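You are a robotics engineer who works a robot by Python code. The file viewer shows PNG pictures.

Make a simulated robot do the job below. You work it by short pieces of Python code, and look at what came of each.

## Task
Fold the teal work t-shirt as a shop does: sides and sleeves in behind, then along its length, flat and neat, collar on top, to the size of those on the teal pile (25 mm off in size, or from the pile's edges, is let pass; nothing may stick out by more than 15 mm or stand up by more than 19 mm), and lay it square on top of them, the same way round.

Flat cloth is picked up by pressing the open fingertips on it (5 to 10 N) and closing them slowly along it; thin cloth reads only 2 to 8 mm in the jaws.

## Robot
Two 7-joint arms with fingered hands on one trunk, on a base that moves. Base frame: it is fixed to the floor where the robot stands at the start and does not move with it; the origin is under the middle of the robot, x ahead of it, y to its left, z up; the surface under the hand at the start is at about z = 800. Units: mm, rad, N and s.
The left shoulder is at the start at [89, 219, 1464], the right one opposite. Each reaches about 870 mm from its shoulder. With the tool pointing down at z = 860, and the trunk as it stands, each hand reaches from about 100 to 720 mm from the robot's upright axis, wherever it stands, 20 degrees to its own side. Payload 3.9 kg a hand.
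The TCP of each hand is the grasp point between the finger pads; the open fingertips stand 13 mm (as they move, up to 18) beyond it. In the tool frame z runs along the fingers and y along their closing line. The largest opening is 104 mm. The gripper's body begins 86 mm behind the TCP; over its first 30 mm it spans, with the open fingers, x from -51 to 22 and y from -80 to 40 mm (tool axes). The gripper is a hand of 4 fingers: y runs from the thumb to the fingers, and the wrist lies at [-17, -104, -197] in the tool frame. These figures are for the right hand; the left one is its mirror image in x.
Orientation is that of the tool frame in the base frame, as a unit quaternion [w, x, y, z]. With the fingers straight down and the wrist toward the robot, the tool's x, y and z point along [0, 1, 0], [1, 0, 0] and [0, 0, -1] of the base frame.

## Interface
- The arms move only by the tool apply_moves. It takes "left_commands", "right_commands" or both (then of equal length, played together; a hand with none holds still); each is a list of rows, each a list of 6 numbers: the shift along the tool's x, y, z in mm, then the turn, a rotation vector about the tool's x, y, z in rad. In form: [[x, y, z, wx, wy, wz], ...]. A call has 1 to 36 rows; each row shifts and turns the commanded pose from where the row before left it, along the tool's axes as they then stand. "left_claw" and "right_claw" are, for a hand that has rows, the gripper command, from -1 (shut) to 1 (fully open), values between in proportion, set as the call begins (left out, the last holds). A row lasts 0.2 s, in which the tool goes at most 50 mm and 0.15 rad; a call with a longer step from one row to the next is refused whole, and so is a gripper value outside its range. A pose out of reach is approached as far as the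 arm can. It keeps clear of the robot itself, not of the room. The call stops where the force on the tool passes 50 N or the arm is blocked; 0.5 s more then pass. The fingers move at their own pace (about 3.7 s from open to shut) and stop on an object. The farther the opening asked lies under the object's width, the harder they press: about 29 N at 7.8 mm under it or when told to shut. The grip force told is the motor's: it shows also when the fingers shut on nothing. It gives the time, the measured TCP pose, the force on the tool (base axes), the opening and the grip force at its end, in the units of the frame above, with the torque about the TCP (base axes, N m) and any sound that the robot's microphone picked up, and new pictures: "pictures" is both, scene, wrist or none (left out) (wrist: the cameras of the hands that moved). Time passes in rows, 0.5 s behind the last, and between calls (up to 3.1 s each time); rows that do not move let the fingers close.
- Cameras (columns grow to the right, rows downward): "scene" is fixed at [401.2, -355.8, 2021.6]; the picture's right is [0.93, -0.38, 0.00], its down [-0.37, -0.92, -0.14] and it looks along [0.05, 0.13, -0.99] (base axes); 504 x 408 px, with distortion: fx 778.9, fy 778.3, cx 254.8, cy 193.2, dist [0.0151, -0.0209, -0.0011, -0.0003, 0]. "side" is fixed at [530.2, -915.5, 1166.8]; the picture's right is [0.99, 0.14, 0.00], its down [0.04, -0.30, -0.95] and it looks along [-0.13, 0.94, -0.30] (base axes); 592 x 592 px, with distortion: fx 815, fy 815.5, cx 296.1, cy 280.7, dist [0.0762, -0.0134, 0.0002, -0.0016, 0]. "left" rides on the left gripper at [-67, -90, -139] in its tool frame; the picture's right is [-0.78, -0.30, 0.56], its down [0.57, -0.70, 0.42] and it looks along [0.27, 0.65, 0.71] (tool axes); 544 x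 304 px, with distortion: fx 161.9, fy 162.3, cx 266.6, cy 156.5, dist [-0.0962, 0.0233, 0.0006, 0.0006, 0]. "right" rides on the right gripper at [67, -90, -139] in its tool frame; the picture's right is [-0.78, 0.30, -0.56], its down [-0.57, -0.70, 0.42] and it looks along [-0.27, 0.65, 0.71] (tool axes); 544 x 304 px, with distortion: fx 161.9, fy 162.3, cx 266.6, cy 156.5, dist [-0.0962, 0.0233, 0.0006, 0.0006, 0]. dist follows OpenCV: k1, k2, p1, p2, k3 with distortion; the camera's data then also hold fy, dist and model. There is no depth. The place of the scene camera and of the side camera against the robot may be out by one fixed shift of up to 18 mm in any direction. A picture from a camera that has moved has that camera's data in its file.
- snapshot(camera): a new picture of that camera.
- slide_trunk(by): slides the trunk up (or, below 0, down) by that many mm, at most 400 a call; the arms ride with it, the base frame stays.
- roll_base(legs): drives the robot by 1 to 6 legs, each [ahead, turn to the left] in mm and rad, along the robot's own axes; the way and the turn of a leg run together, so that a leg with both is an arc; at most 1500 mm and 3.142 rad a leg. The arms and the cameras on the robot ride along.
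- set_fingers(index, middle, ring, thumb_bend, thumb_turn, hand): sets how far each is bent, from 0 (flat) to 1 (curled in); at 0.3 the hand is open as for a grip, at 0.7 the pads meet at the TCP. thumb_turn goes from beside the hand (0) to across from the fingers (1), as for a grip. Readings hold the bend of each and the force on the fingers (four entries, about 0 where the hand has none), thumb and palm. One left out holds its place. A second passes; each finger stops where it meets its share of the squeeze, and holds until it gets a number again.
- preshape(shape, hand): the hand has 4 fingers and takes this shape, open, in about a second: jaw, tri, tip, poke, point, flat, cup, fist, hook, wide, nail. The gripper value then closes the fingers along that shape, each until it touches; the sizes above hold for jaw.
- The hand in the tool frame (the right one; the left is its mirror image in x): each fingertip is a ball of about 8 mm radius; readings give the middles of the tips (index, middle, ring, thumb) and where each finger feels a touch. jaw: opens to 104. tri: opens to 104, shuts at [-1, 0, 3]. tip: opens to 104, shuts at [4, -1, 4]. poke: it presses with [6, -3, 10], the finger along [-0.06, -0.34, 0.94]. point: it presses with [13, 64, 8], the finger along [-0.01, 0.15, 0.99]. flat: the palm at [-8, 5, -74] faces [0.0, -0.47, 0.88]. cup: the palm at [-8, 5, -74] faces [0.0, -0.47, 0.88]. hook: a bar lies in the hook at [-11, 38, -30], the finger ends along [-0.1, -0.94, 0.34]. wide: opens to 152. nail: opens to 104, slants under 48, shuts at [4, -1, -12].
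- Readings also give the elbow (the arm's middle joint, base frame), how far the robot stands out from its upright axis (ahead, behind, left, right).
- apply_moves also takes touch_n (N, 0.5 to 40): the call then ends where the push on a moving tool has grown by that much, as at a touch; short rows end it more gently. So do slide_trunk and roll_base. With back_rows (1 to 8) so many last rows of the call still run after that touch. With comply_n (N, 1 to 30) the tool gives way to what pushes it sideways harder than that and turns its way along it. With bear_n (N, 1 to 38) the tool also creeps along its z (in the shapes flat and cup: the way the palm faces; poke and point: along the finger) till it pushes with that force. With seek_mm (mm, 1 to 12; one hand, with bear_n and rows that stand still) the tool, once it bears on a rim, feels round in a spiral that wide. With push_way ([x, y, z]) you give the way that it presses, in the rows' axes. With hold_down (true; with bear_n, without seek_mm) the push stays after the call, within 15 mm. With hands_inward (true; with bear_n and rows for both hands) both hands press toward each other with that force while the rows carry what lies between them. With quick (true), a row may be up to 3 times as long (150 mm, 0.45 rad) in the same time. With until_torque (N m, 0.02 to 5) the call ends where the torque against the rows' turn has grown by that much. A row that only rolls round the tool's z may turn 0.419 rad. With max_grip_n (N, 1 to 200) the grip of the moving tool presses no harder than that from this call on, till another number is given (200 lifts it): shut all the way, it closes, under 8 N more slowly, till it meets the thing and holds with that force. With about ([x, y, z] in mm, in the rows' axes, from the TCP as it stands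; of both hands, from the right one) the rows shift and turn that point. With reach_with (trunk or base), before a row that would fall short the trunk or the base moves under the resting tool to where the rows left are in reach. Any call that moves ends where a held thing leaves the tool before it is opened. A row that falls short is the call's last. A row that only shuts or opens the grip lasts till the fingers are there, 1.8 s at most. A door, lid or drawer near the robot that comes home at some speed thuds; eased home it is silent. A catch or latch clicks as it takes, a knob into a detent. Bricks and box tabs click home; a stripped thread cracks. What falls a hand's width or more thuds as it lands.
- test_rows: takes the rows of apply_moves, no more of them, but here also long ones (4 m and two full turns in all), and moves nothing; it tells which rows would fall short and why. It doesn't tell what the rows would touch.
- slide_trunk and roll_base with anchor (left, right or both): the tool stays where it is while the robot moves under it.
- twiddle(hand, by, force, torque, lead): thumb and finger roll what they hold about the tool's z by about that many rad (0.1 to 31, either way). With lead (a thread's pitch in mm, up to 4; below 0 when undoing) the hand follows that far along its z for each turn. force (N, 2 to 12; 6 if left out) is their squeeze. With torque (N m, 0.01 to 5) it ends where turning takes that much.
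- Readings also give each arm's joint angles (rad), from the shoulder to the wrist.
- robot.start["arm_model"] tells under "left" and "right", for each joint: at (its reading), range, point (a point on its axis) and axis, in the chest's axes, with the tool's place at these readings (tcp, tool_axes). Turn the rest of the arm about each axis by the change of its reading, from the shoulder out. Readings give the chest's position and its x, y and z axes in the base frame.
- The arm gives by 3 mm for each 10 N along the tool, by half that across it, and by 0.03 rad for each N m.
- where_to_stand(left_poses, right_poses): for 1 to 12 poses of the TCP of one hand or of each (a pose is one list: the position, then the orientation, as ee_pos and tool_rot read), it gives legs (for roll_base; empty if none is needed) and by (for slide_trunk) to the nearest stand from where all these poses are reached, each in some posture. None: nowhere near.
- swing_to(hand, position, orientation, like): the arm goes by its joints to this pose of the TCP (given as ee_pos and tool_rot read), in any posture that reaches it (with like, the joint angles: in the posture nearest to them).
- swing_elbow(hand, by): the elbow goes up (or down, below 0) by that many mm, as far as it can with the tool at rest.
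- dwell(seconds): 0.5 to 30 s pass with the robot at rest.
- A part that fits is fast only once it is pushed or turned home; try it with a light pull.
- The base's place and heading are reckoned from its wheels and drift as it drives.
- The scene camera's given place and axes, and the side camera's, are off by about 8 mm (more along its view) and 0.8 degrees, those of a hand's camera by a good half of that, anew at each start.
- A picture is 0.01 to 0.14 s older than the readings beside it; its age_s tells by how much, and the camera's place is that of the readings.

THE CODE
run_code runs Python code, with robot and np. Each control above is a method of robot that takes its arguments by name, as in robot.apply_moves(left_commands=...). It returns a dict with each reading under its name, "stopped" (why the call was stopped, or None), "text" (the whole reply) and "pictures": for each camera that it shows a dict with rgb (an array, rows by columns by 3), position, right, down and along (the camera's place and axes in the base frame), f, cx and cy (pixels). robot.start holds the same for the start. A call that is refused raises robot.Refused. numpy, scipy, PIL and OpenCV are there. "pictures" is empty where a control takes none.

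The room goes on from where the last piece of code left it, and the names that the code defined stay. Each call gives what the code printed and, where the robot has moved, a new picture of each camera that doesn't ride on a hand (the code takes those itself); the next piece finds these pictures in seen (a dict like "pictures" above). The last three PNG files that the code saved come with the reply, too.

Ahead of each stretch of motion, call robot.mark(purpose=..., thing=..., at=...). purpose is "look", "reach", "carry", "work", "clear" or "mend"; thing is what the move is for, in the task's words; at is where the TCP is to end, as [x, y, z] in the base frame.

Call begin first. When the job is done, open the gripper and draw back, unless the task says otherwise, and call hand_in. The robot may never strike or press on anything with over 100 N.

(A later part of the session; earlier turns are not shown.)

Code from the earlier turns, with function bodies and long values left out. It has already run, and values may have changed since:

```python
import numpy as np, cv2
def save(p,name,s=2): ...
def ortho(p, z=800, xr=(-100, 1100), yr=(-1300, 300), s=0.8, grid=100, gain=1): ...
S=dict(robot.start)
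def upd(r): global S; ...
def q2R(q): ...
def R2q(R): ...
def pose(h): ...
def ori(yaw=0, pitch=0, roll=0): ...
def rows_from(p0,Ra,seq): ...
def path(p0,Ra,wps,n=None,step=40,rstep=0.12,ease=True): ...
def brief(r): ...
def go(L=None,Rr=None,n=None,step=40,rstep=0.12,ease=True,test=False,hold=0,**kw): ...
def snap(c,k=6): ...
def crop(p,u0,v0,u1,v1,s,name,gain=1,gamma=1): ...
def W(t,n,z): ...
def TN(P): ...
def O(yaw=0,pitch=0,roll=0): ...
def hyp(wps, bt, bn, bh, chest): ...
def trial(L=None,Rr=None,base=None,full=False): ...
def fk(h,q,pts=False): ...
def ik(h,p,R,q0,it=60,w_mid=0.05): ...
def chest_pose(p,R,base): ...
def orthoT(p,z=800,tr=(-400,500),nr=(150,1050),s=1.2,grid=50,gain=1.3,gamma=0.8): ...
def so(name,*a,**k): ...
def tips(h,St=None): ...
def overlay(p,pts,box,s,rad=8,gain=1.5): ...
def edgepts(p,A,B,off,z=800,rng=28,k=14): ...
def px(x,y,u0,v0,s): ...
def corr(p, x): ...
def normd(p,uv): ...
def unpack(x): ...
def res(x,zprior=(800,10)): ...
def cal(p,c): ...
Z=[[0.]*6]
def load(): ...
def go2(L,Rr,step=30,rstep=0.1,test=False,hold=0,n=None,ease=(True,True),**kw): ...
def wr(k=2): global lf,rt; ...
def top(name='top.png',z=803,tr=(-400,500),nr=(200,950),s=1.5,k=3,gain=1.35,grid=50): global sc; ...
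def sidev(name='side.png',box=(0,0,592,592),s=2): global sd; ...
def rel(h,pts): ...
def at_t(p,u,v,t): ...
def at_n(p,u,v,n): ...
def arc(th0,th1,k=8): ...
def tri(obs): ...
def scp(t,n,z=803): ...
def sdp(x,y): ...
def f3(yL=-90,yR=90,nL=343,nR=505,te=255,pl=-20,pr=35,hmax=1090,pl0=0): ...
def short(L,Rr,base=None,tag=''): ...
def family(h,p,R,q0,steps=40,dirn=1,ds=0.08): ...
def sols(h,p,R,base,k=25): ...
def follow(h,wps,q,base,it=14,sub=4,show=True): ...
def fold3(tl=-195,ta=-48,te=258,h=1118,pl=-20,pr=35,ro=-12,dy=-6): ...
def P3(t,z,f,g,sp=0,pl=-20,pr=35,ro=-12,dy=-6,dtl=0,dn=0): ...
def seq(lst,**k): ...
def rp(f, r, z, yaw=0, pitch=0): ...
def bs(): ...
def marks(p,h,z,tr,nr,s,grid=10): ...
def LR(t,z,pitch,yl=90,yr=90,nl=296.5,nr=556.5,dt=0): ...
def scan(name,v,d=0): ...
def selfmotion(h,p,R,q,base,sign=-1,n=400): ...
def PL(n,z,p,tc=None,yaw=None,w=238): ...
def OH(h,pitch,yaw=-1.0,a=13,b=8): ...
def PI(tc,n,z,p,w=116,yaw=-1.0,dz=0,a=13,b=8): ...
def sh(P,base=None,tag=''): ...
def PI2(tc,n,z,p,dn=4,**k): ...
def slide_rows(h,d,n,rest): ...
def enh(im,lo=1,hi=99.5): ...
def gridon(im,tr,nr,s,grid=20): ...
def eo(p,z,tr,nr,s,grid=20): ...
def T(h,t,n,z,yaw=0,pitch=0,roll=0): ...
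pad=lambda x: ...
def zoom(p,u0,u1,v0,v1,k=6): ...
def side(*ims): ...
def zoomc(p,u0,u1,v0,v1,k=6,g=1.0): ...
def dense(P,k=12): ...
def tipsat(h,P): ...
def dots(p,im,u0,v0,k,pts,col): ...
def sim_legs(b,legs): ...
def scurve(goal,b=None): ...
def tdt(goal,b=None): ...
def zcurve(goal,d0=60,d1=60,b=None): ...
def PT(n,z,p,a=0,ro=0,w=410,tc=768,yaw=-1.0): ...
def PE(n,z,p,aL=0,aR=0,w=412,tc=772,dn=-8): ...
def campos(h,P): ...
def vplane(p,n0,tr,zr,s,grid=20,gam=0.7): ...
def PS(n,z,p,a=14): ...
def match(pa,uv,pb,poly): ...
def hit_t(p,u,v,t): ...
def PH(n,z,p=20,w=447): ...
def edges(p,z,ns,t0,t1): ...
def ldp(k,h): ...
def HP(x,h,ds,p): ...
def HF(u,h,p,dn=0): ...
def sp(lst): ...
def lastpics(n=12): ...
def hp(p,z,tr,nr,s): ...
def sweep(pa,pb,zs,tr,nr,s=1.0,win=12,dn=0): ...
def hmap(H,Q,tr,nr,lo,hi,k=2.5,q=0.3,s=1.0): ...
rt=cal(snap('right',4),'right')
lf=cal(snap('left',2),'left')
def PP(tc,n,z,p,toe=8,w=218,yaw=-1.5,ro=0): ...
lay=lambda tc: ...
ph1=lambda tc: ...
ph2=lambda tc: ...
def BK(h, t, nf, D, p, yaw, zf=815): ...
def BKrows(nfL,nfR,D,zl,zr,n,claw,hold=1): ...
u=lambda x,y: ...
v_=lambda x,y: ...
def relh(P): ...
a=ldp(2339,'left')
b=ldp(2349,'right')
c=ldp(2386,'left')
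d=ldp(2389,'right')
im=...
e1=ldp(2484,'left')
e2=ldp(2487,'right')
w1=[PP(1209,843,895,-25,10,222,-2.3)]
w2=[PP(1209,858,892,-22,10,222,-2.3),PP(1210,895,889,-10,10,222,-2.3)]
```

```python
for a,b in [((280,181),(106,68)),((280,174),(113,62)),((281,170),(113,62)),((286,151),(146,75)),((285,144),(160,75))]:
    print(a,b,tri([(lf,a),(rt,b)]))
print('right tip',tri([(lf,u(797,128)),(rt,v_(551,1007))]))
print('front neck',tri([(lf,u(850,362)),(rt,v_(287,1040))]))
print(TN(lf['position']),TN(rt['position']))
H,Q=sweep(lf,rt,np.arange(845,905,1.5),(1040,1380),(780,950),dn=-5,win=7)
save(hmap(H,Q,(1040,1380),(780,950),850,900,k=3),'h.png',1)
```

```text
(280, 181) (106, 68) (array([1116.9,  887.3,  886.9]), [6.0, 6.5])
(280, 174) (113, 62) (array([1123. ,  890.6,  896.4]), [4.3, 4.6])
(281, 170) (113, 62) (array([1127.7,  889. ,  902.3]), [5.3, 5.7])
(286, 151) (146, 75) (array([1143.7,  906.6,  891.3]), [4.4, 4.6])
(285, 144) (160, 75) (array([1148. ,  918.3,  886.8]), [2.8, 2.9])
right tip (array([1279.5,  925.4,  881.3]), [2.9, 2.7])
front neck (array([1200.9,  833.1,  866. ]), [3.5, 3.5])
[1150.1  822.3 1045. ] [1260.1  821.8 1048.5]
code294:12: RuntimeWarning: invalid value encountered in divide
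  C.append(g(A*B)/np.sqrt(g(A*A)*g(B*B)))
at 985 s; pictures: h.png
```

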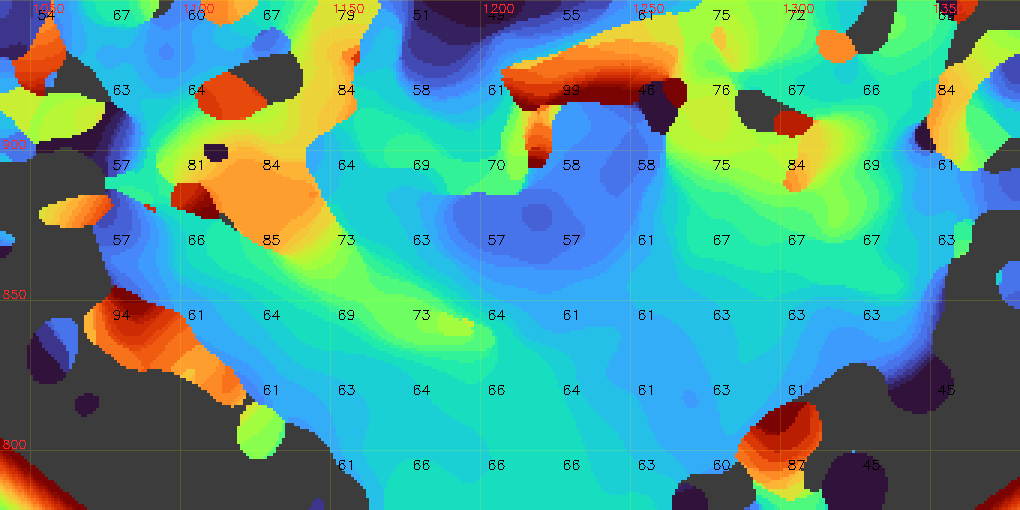

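```python
def TH(h,t,n,z,yaw,pitch,roll=0,k=3):
    R_=O(yaw,pitch,roll);return (W(t,n,z)-R_.apply(np.array(S[h+'_fingertips'][k])),R_)
Lw=[TH('left',1104,876,890,-14,-2),TH('left',1116,896,888,-16,6),TH('left',1127,919,886,-16,12)]
Rw=[T('right',1324,890,915,8,-8),T('right',1332,860,940,12,-4,4),T('right',1345,820,950,18,0,10)]
r=go2(Lw,Rw,n=14,test=True)
if 'every row' in r['text']:
    robot.mark(purpose='work',thing='collar of the t-shirt, left neck tip stroked flat',at=list(Lw[-1][0]))
    go2(Lw,Rw,n=14);print([TN(x) for x in tips('left')])
    wr(8)
```

```text
14 every row is in reach
rows 14 stopped None t 988.7
left TN [1132.7  942.7  894.2] F [ 0.8 -0.3  0. ] M [ -91.8 -106.9   48.4] cop y None cop x None tips z [894.9 895.  899.1 886.2] w 31.8 [0.0, 0.0, 0.0, 0.1, 0.1, 0.0]
right TN [1345.2  819.5  949.6] F [0.1 0.6 0.1] M [82.2 -2.3 -5.7] cop y None cop x None tips z [947.2 943.8 943.9 946.5] w 33.0 [0.0, 0.0, 0.0, 0.0, 0.1, 0.0]
[array([1147.5,  962.7,  894.9]), array([1129. ,  968.4,  895. ]), array([1108.1,  972.7,  899.1]), array([1127.1,  919.8,  886.2])]
at 989 s; pictures: scene, side, wrists.png
```

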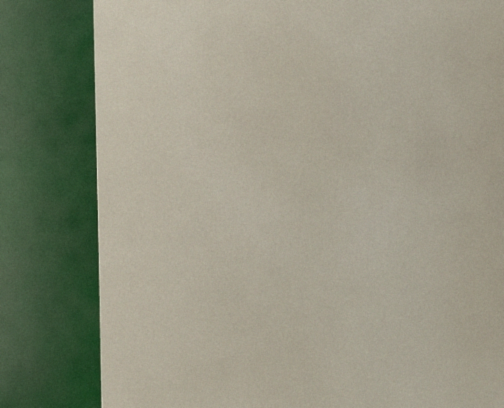

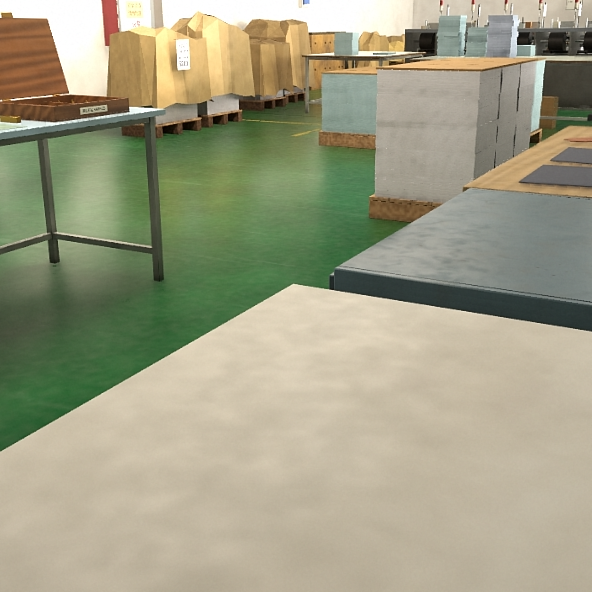

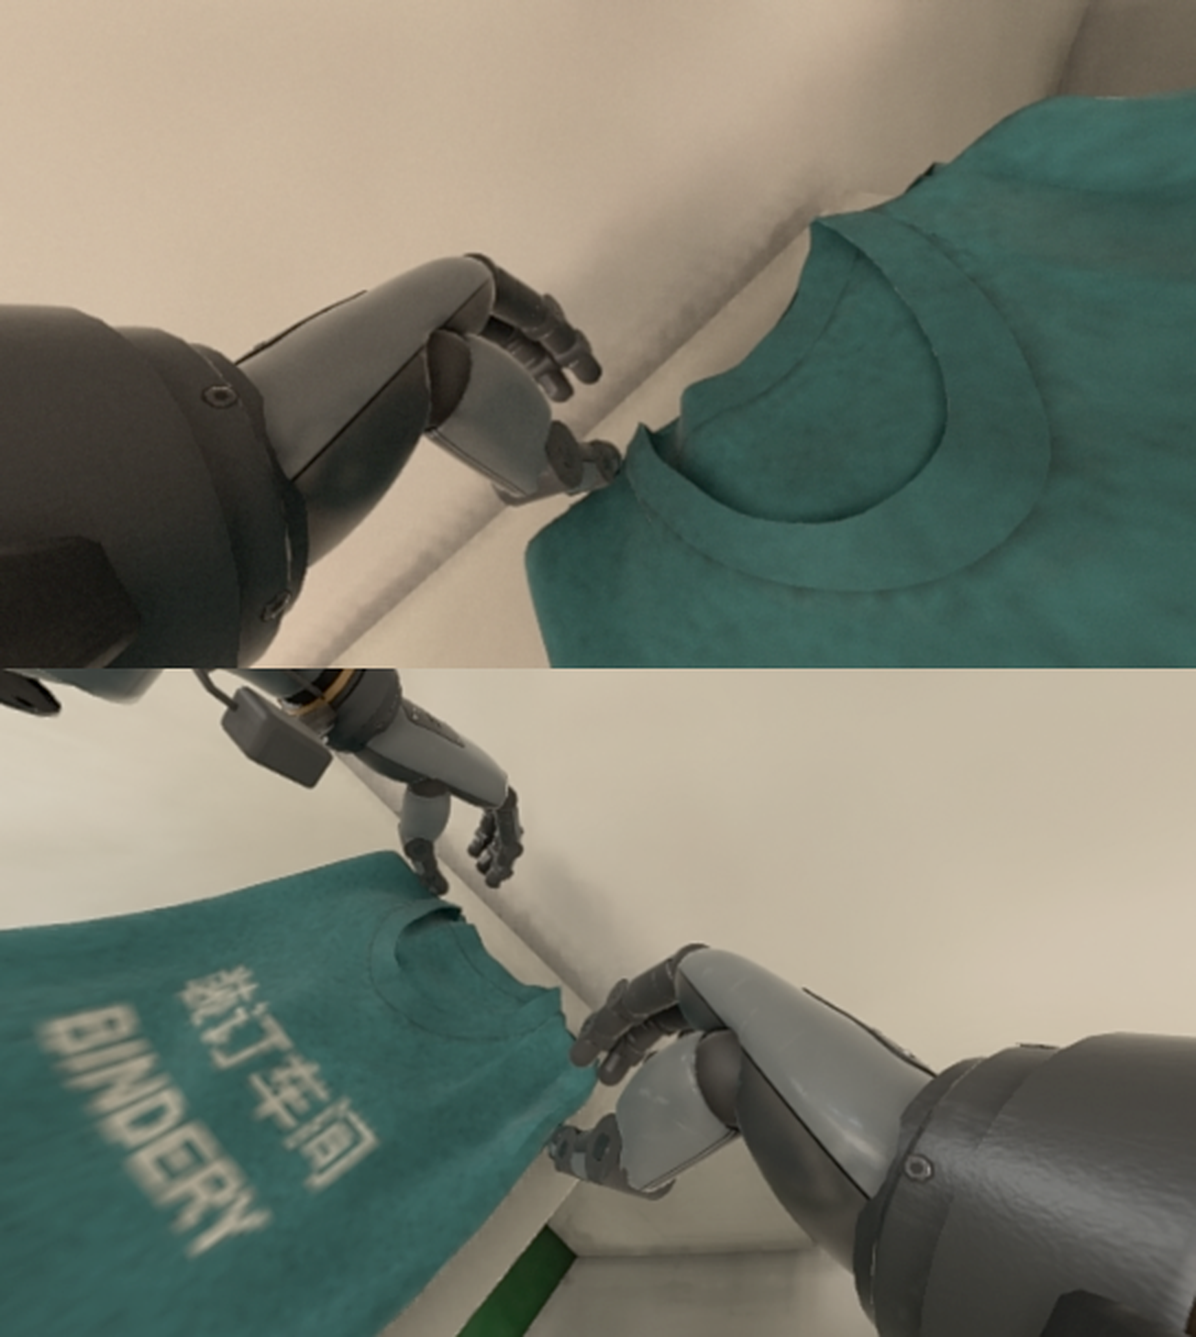

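```python
print('L tip',tri([(lf,u(641,424)),(rt,v_(461,909))]),'bump',tri([(lf,u(688,388)),(rt,v_(473,924))]),'R tip',tri([(lf,u(813,221)),(rt,v_(559,988))]))
save(np.hstack([marks(lf,'left',872,(1030,1390),(600,980),2,20),marks(rt,'left',872,(1030,1390),(600,980),2,20)]),'o.png',1)
save(np.hstack([zoomc(lf,260,340,155,235,8),zoomc(rt,160,240,75,155,8)]),'z.png',1)
```

```text
L tip (array([1146.3,  938.1,  857.6]), [2.9, 1.6]) bump (array([1176.9,  922. ,  871.7]), [2.8, 1.4]) R tip (array([1276.5,  924.4,  885.9]), [4.1, 2.3])
at 989 s; pictures: o.png, z.png
```

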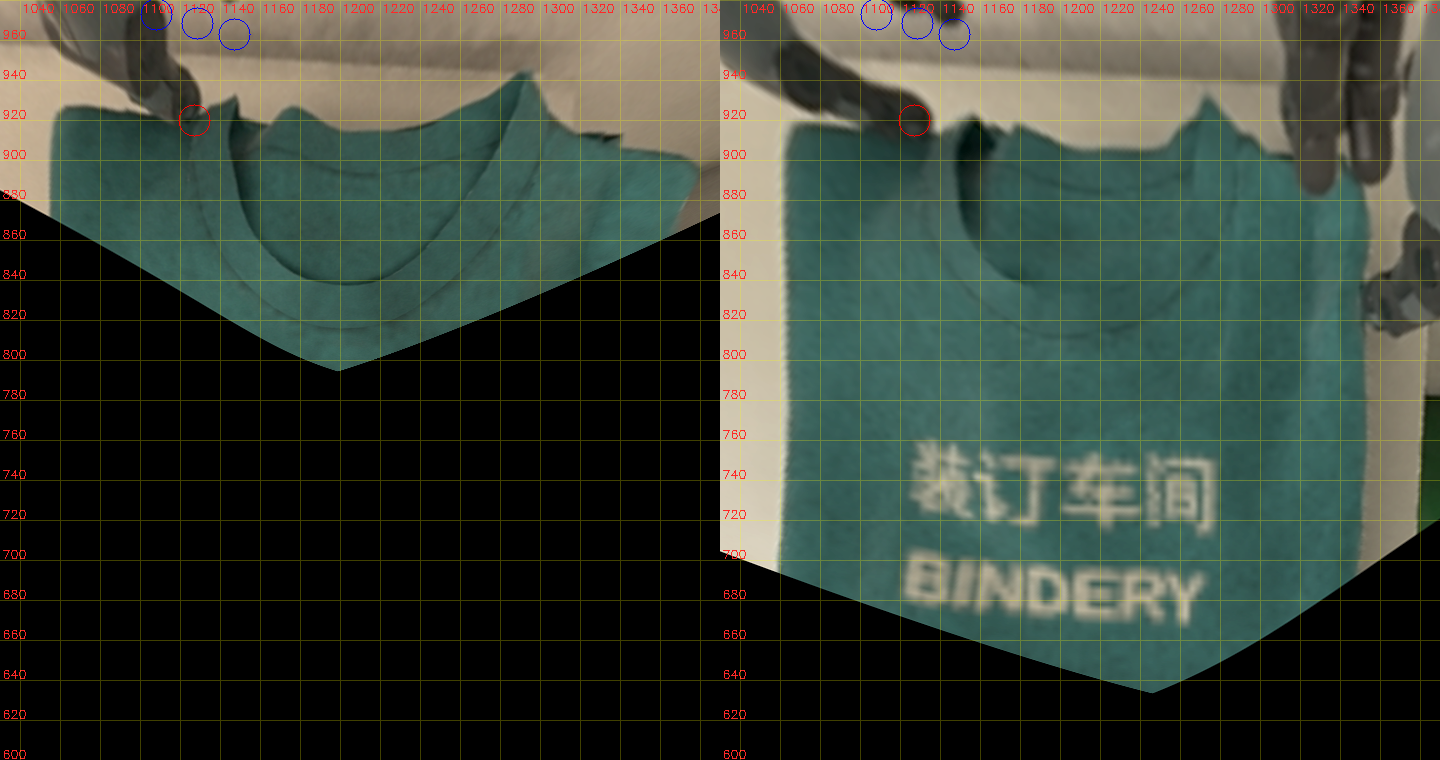

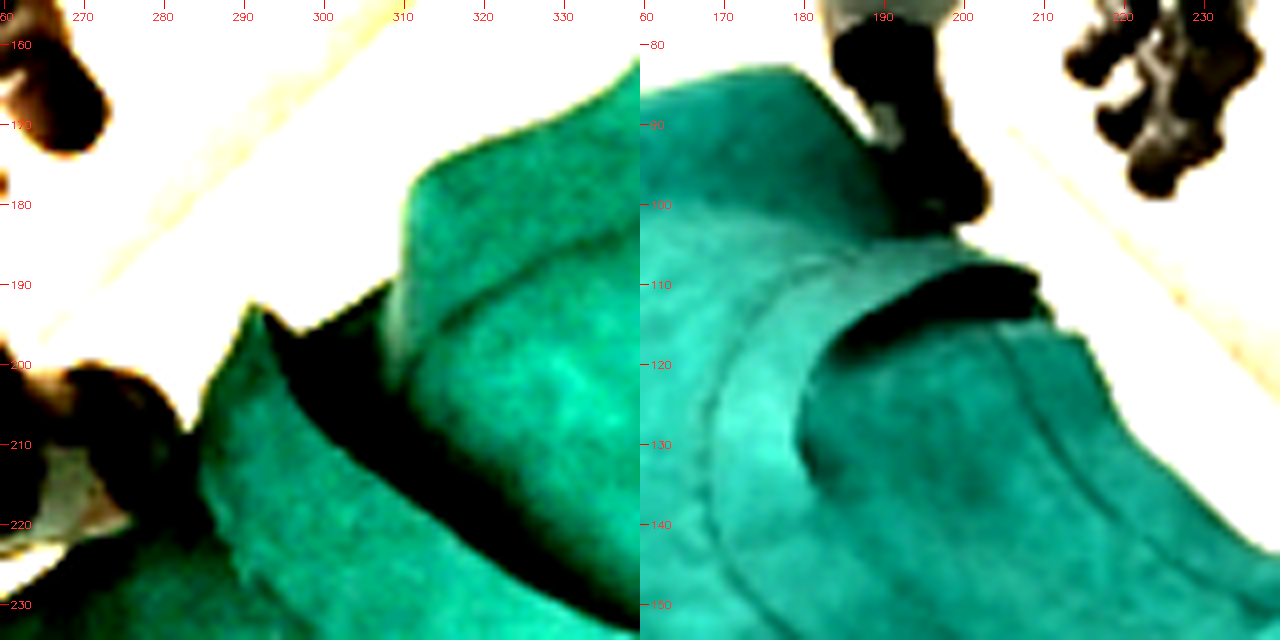

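```python
Lw=[TH('left',1132,962,912,-14,8,0,k=1),TH('left',1143,918,910,-8,-2,-3,k=1),TH('left',1145,909,890,-7,-4,-4,k=1)]
r=go(L=Lw,step=14,test=True)
if 'every row' in r['text']:
    robot.mark(purpose='work',thing='collar of the t-shirt, pressed flat',at=list(Lw[-1][0]+np.array([0,0,-18])))
    go(L=Lw,step=14);print([TN(x) for x in tips('left')])
    r=upd(robot.apply_moves(left_commands=Z*12,bear_n=8));load();print([TN(x) for x in tips('left')])
    wr(6)
```

```text
9 every row is in reach
left fingertips at the last pose, as now bent (base frame): [[465.0, -1400.0, 891.0], [475.0, -1382.0, 890.0], [483.0, -1363.0, 893.0], [426.0, -1370.0, 895.0]]
stopped: None
left pos [  448.7 -1381.6   896.8] F [0.3, 0.8, 0.0] w 31.8 gf 0.1
right pos [  323.6 -1541.5   949.7] F [0.5, 0.2, 0.0] w 33.0 gf 0.2
base [-101.5, -1037.0, -0.388] chest [-102.5, -1040.1, 1332.5] t 990.8
[array([1164.4,  905.4,  891.6]), array([1145.2,  908.2,  890.2]), array([1123.9,  910.4,  893.2]), array([1150.5,  859.4,  895.8])]
left TN [1153.4  883.7  878.9] F [ 0.6 -0.2 -8.5] M [-180.4  -28.    53.7] cop y 21.3 cop x -3.3 tips z [873.4 872.3 875.5 877.3] w 31.0 [0.0, 0.0, 0.0, 0.0, 0.0, 0.1]
right TN [1344.5  818.3  950.2] F [0.2 0.5 0. ] M [ 70.4 -12.1   2.2] cop y None cop x None tips z [947.8 944.5 944.6 947. ] w 33.0 [0.1, 0.0, 0.0, 0.0, 0.1, 0.0]
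[array([1165.7,  906. ,  873.4]), array([1145.8,  907.1,  872.3]), array([1124.6,  910. ,  875.5]), array([1150.5,  859.6,  877.3])]
at 993 s; pictures: scene, side, wrists.png
```

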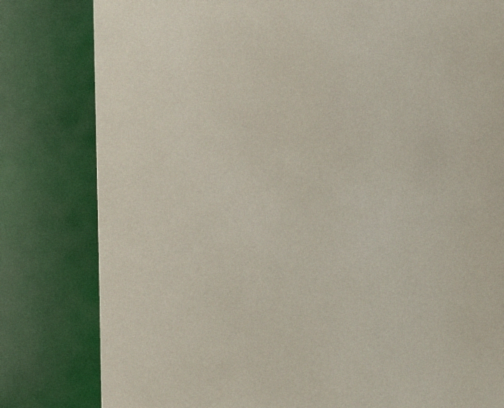

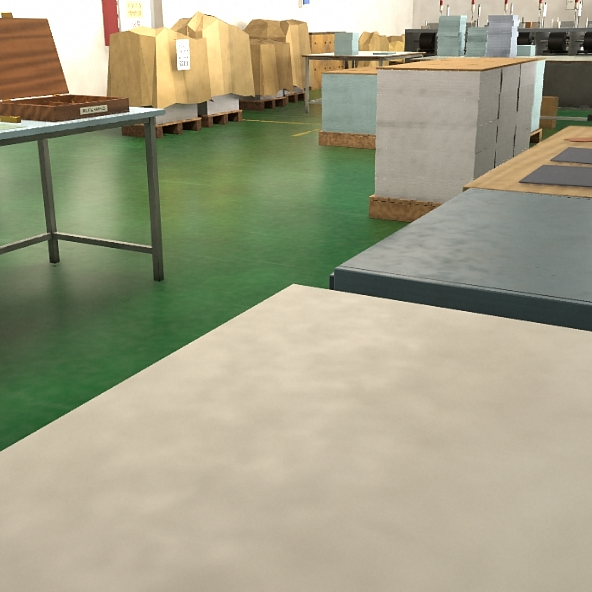

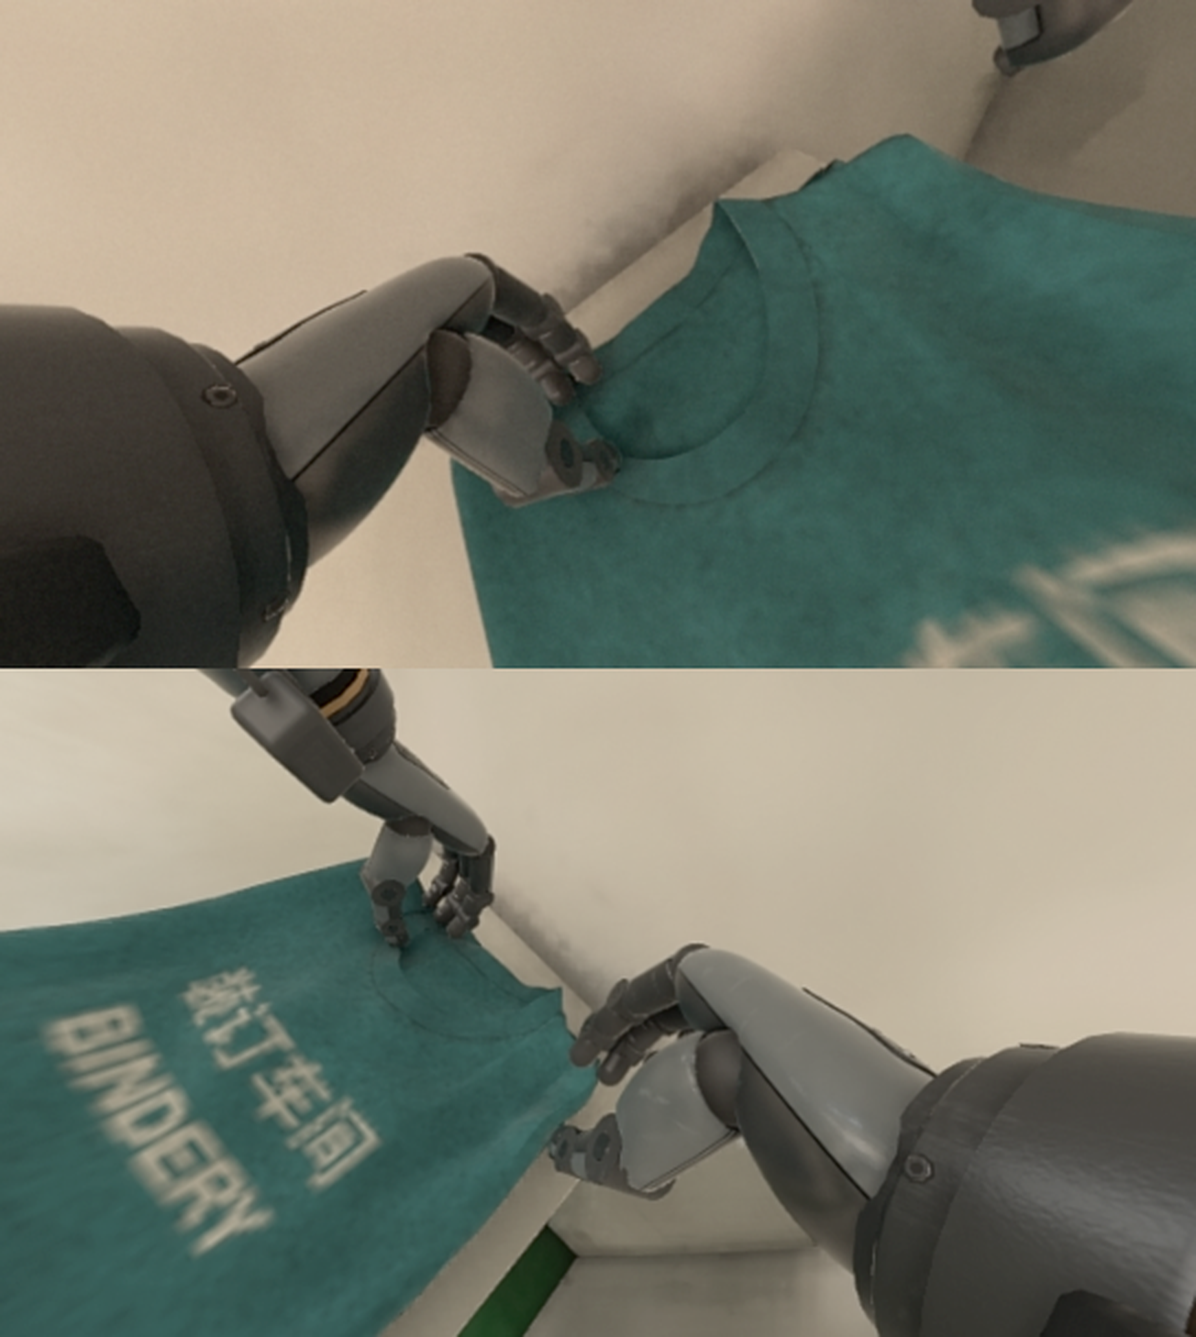

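```python
pl=TN(pose('left')[0])
Lw=[T('left',pl[0]-2,pl[1]-2,910,-8,-4,-4),T('left',1090,810,945,-16,-3,-9),T('left',1025,715,935,-25,0,-15)]
Rw=[T('right',1338,835,948,16,0,8),TH('right',1305,895,925,8,-2,5,k=1),TH('right',1290,913,900,3,-4,4,k=1)]
r=go2(Lw,Rw,step=22,test=True)
if 'every row' in r['text']:
    go2(Lw,Rw,step=22);print([TN(x) for x in tips('right')])
    wr(4)
    save(marks(rt,'right',885,(1180,1380),(820,970),4,20),'o.png',1)
```

```text
14 every row is in reach
rows 14 stopped None t 996.6
left TN [1025.4  713.4  931.5] F [ 0.8 -0.3 -0.1] M [-87.4 -93.5  76.2] cop y None cop x None tips z [929.4 924.1 923.1 928.2] w 31.5 [0.1, 0.0, 0.1, 0.0, 0.0, 0.1]
right TN [1281.   889.9  905.7] F [ 0.4  0.1 -0.3] M [ 42.8 -63.7  17.7] cop y None cop x None tips z [900.6 899.2 901.5 904.5] w 33.0 [0.1, 0.1, 0.0, 0.0, 0.0, 0.0]
[array([1270.5,  912.1,  900.6]), array([1290.2,  914.2,  899.2]), array([1311.5,  915. ,  901.5]), array([1282.9,  864.4,  904.5])]
at 997 s; pictures: scene, side, wrists.png, o.png
```

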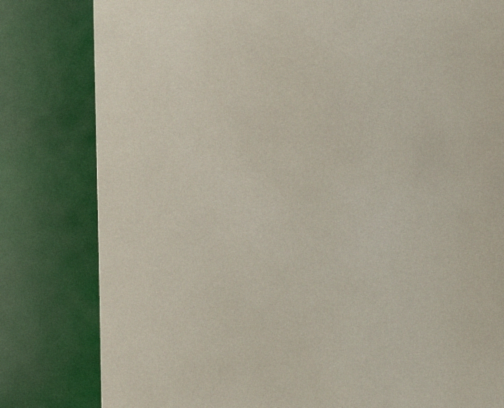

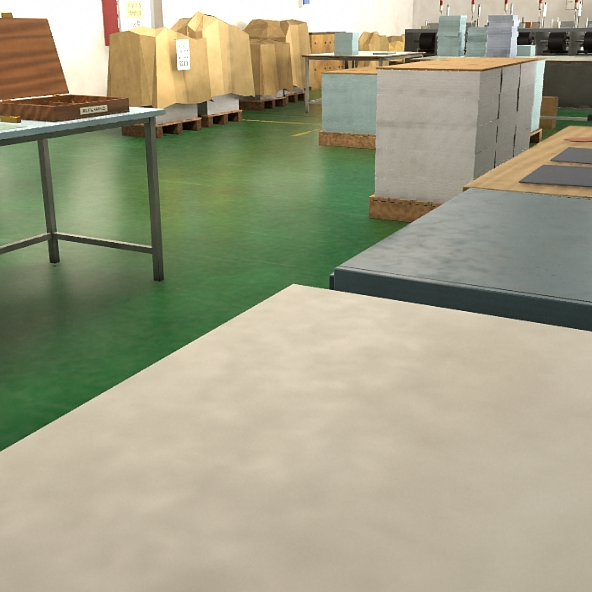

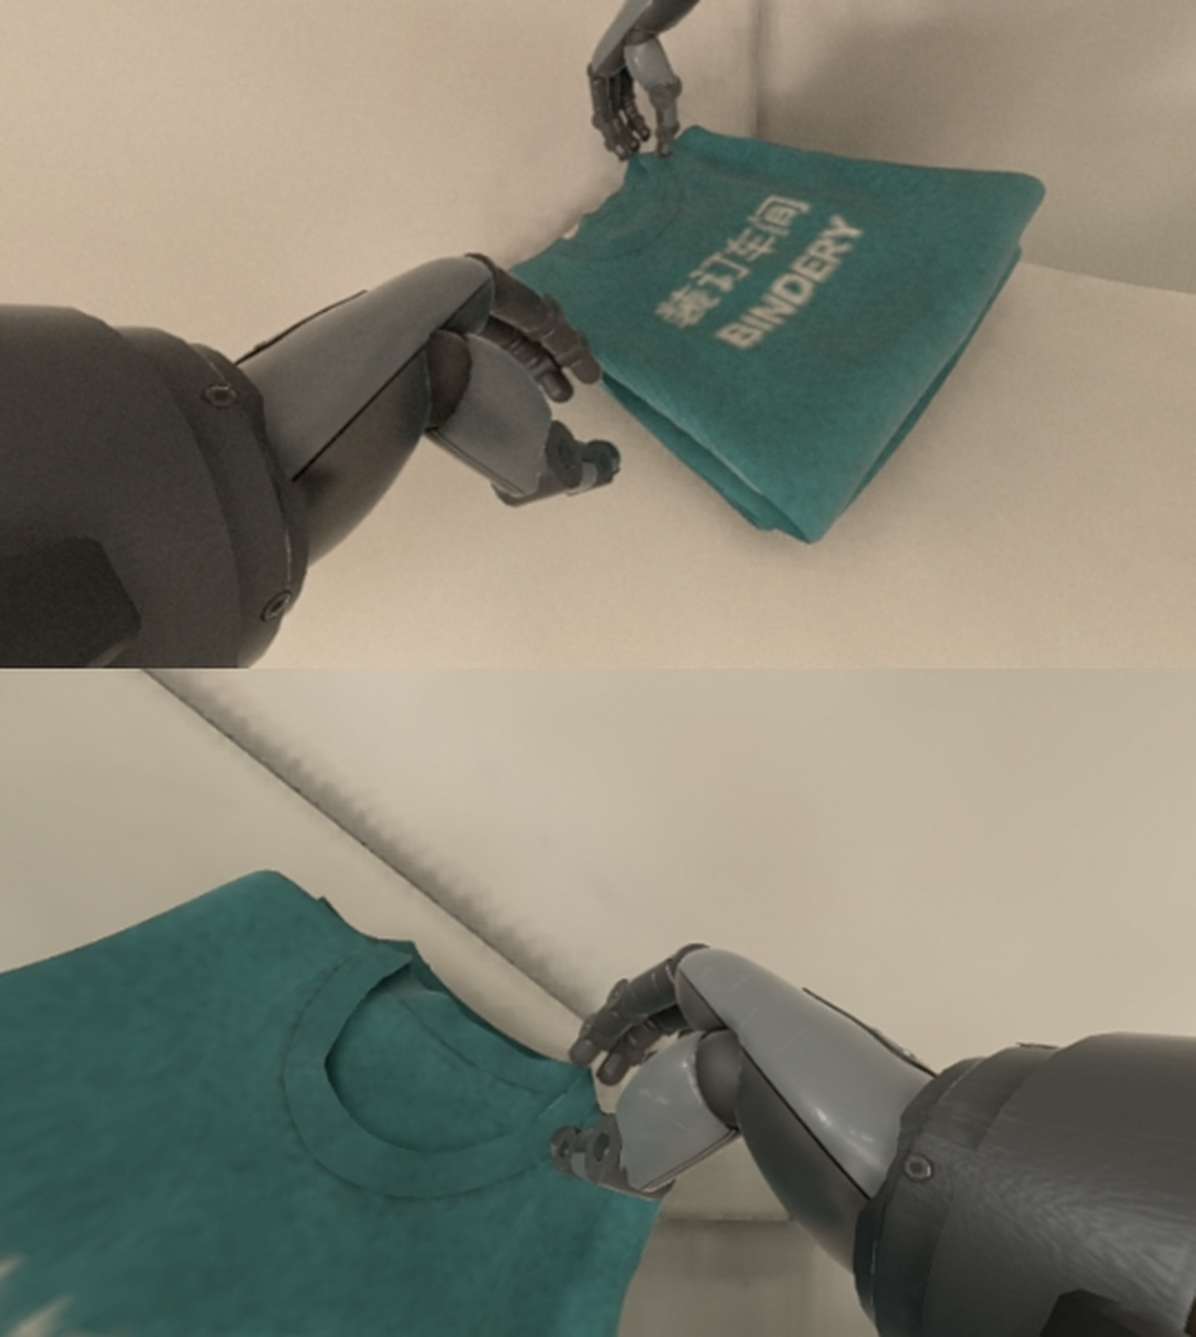

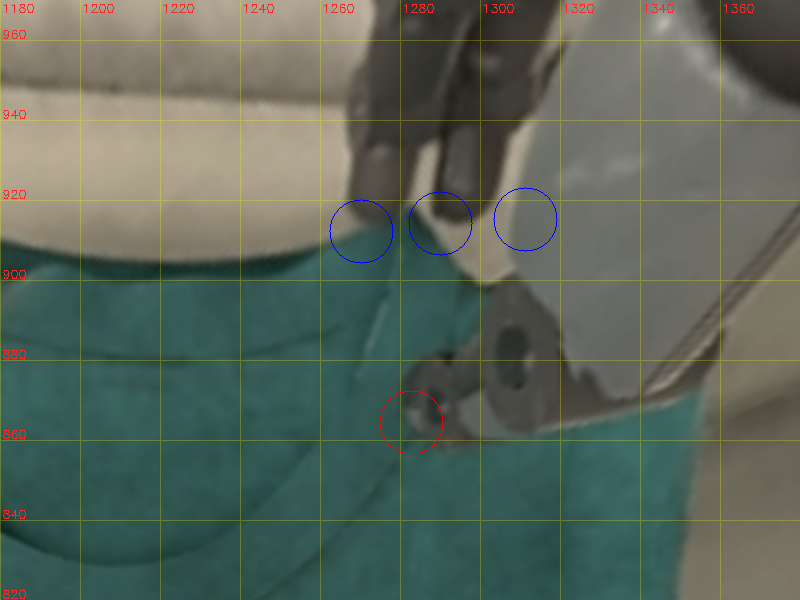

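```python
go(Rr=[TH('right',1296,907,886,3,-4,4,k=1)],n=3)
r=upd(robot.apply_moves(right_commands=Z*11,bear_n=8));load();print([TN(x) for x in tips('right')])
wr(16)
save(zoomc(lf,220,490,40,260,5),'z.png',1)
```

```text
stopped: None
left pos [  330.5 -1204.7   931.2] F [0.3, 0.7, -0.1] w 31.5 gf 0.0
right pos [  402.4 -1507.8   892. ] F [0.5, 0.2, -0.2] w 33.0 gf 0.1
base [-101.5, -1037.0, -0.388] chest [-102.3, -1039.9, 1333.5] t 997.7
left TN [1025.2  712.8  931.5] F [ 0.7 -0.3 -0.1] M [-90.3 -79.4  66.6] cop y None cop x None tips z [929.4 924.1 923.1 928.2] w 31.5 [0.0, 0.1, 0.1, 0.1, 0.1, 0.1]
right TN [1285.6  881.2  873. ] F [ 0.1 -1.  -7.7] M [169.8 -61.2   4.6] cop y -22.2 cop x -8.0 tips z [868.3 866.5 869.9 872. ] w 31.5 [0.0, 0.0, 0.0, 0.0, 0.0, 0.0]
[array([1274.4,  902.3,  868.3]), array([1295.4,  904.3,  866.5]), array([1315.5,  903.9,  869.9]), array([1287. ,  856.9,  872. ])]
at 1001 s; pictures: scene, side, wrists.png, z.png
```

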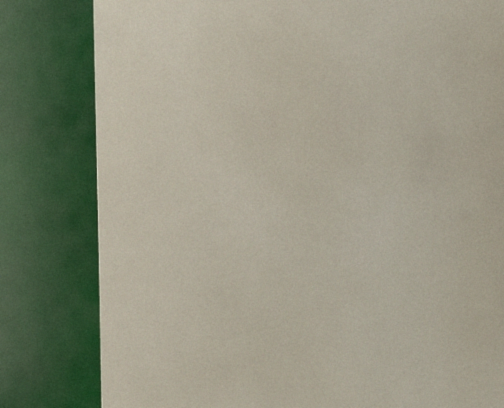

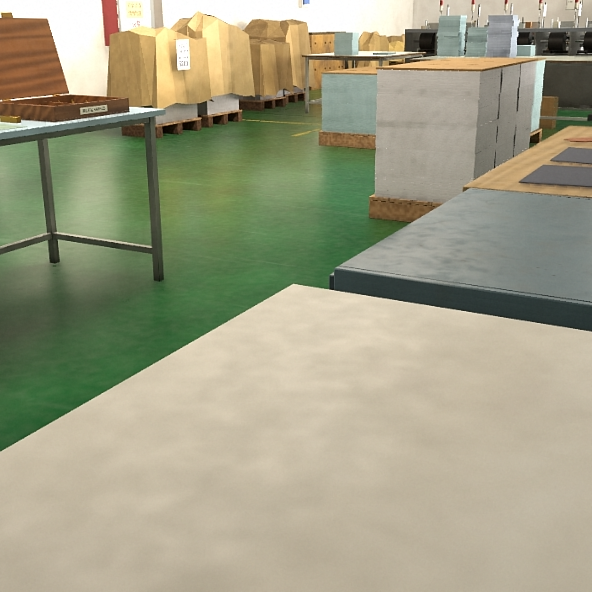

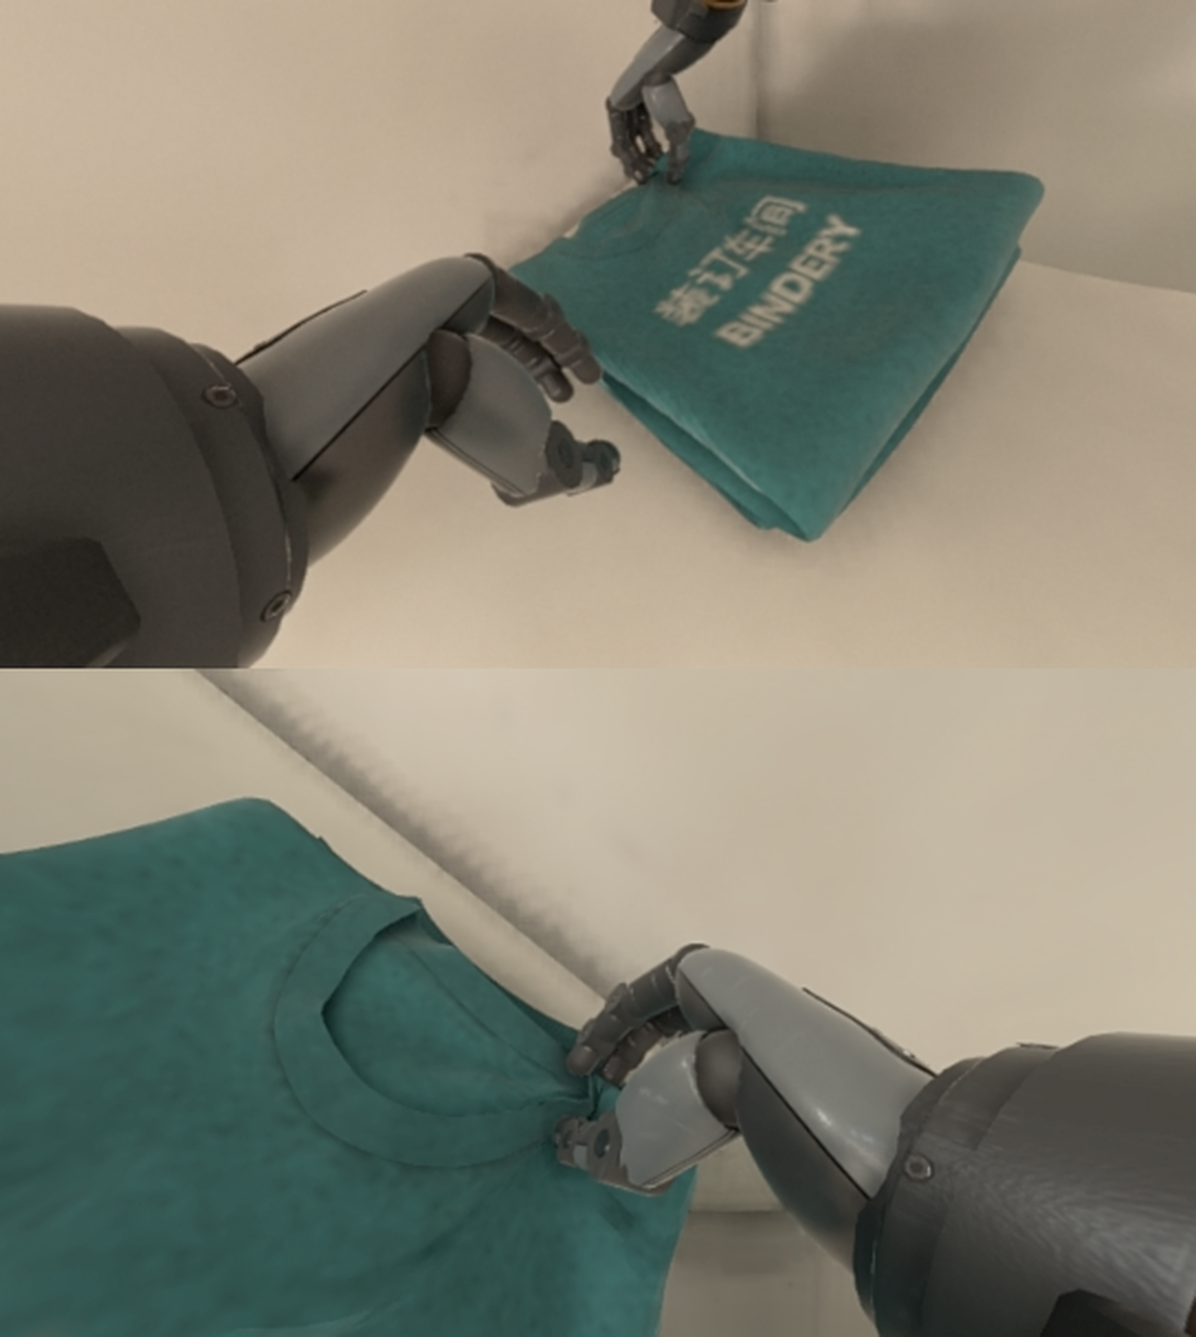

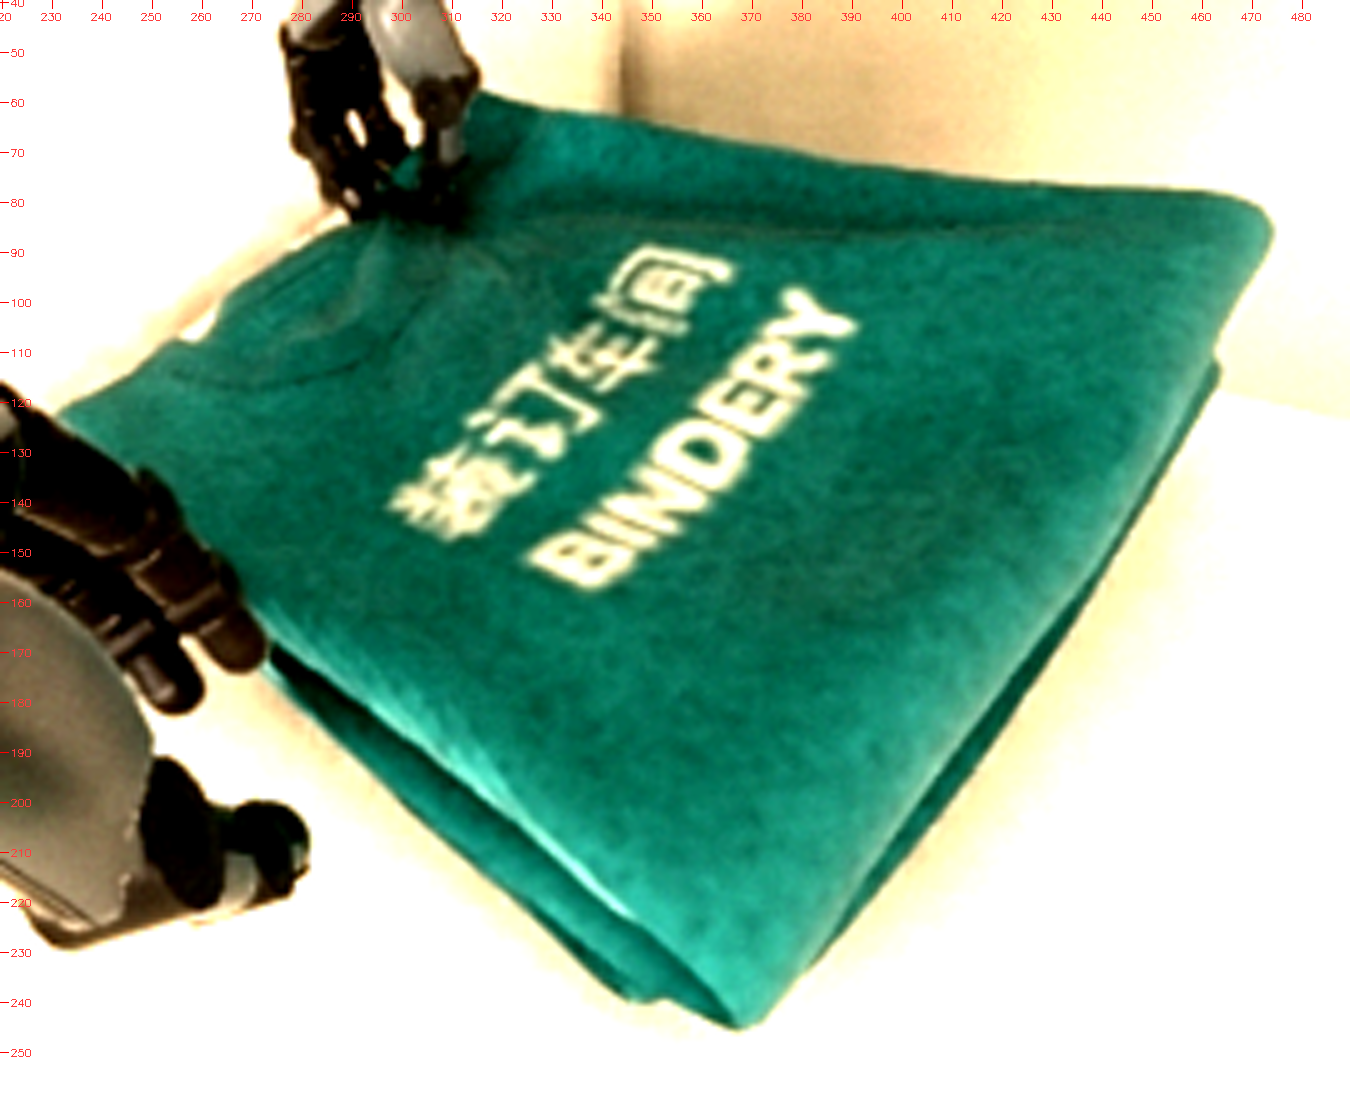

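```python
pr=TN(pose('right')[0])
Rw=[T('right',pr[0]+1,pr[1],915,3,-4,4),T('right',1330,800,950,12,-2,9),T('right',1385,700,940,20,0,15)]
r=go(Rr=Rw,step=28,test=True)
if 'every row' in r['text']:
    robot.mark(purpose='clear',thing='folded t-shirt on the pile',at=list(Rw[-1][0]))
    go(Rr=Rw,step=28);wr(16)
    print(TN(lf['position']),TN(rt['position']))
    save(np.hstack([orthoT(lf,872,(1010,1400),(540,980),2,grid=20),orthoT(rt,872,(1010,1400),(540,980),2,grid=20)]),'o.png',1)
    H,Q=sweep(lf,rt,np.arange(840,910,1.5),(1030,1380),(560,950),dn=-4,win=8)
    save(hmap(H,Q,(1030,1380),(560,950),850,900,k=3),'h.png',1)
```

```text
12 every row is in reach
right fingertips at the last pose, as now bent (base frame): [[216.0, -1531.0, 934.0], [219.0, -1549.0, 929.0], [215.0, -1570.0, 927.0], [179.0, -1540.0, 933.0]]
stopped: None
left pos [  330.6 -1205.    931.2] F [0.2, 0.7, -0.1] w 31.5 gf 0.0
right pos [  197.6 -1539.9   935.5] F [0.3, 0.4, 0.2] w 31.2 gf 0.1
base [-101.5, -1037.0, -0.388] chest [-102.4, -1039.9, 1333.7] t 1003.8
[1012.   621.4 1086.1] [1388.8  608.2 1094.2]
at 1004 s; pictures: scene, side, wrists.png, o.png, h.png
```

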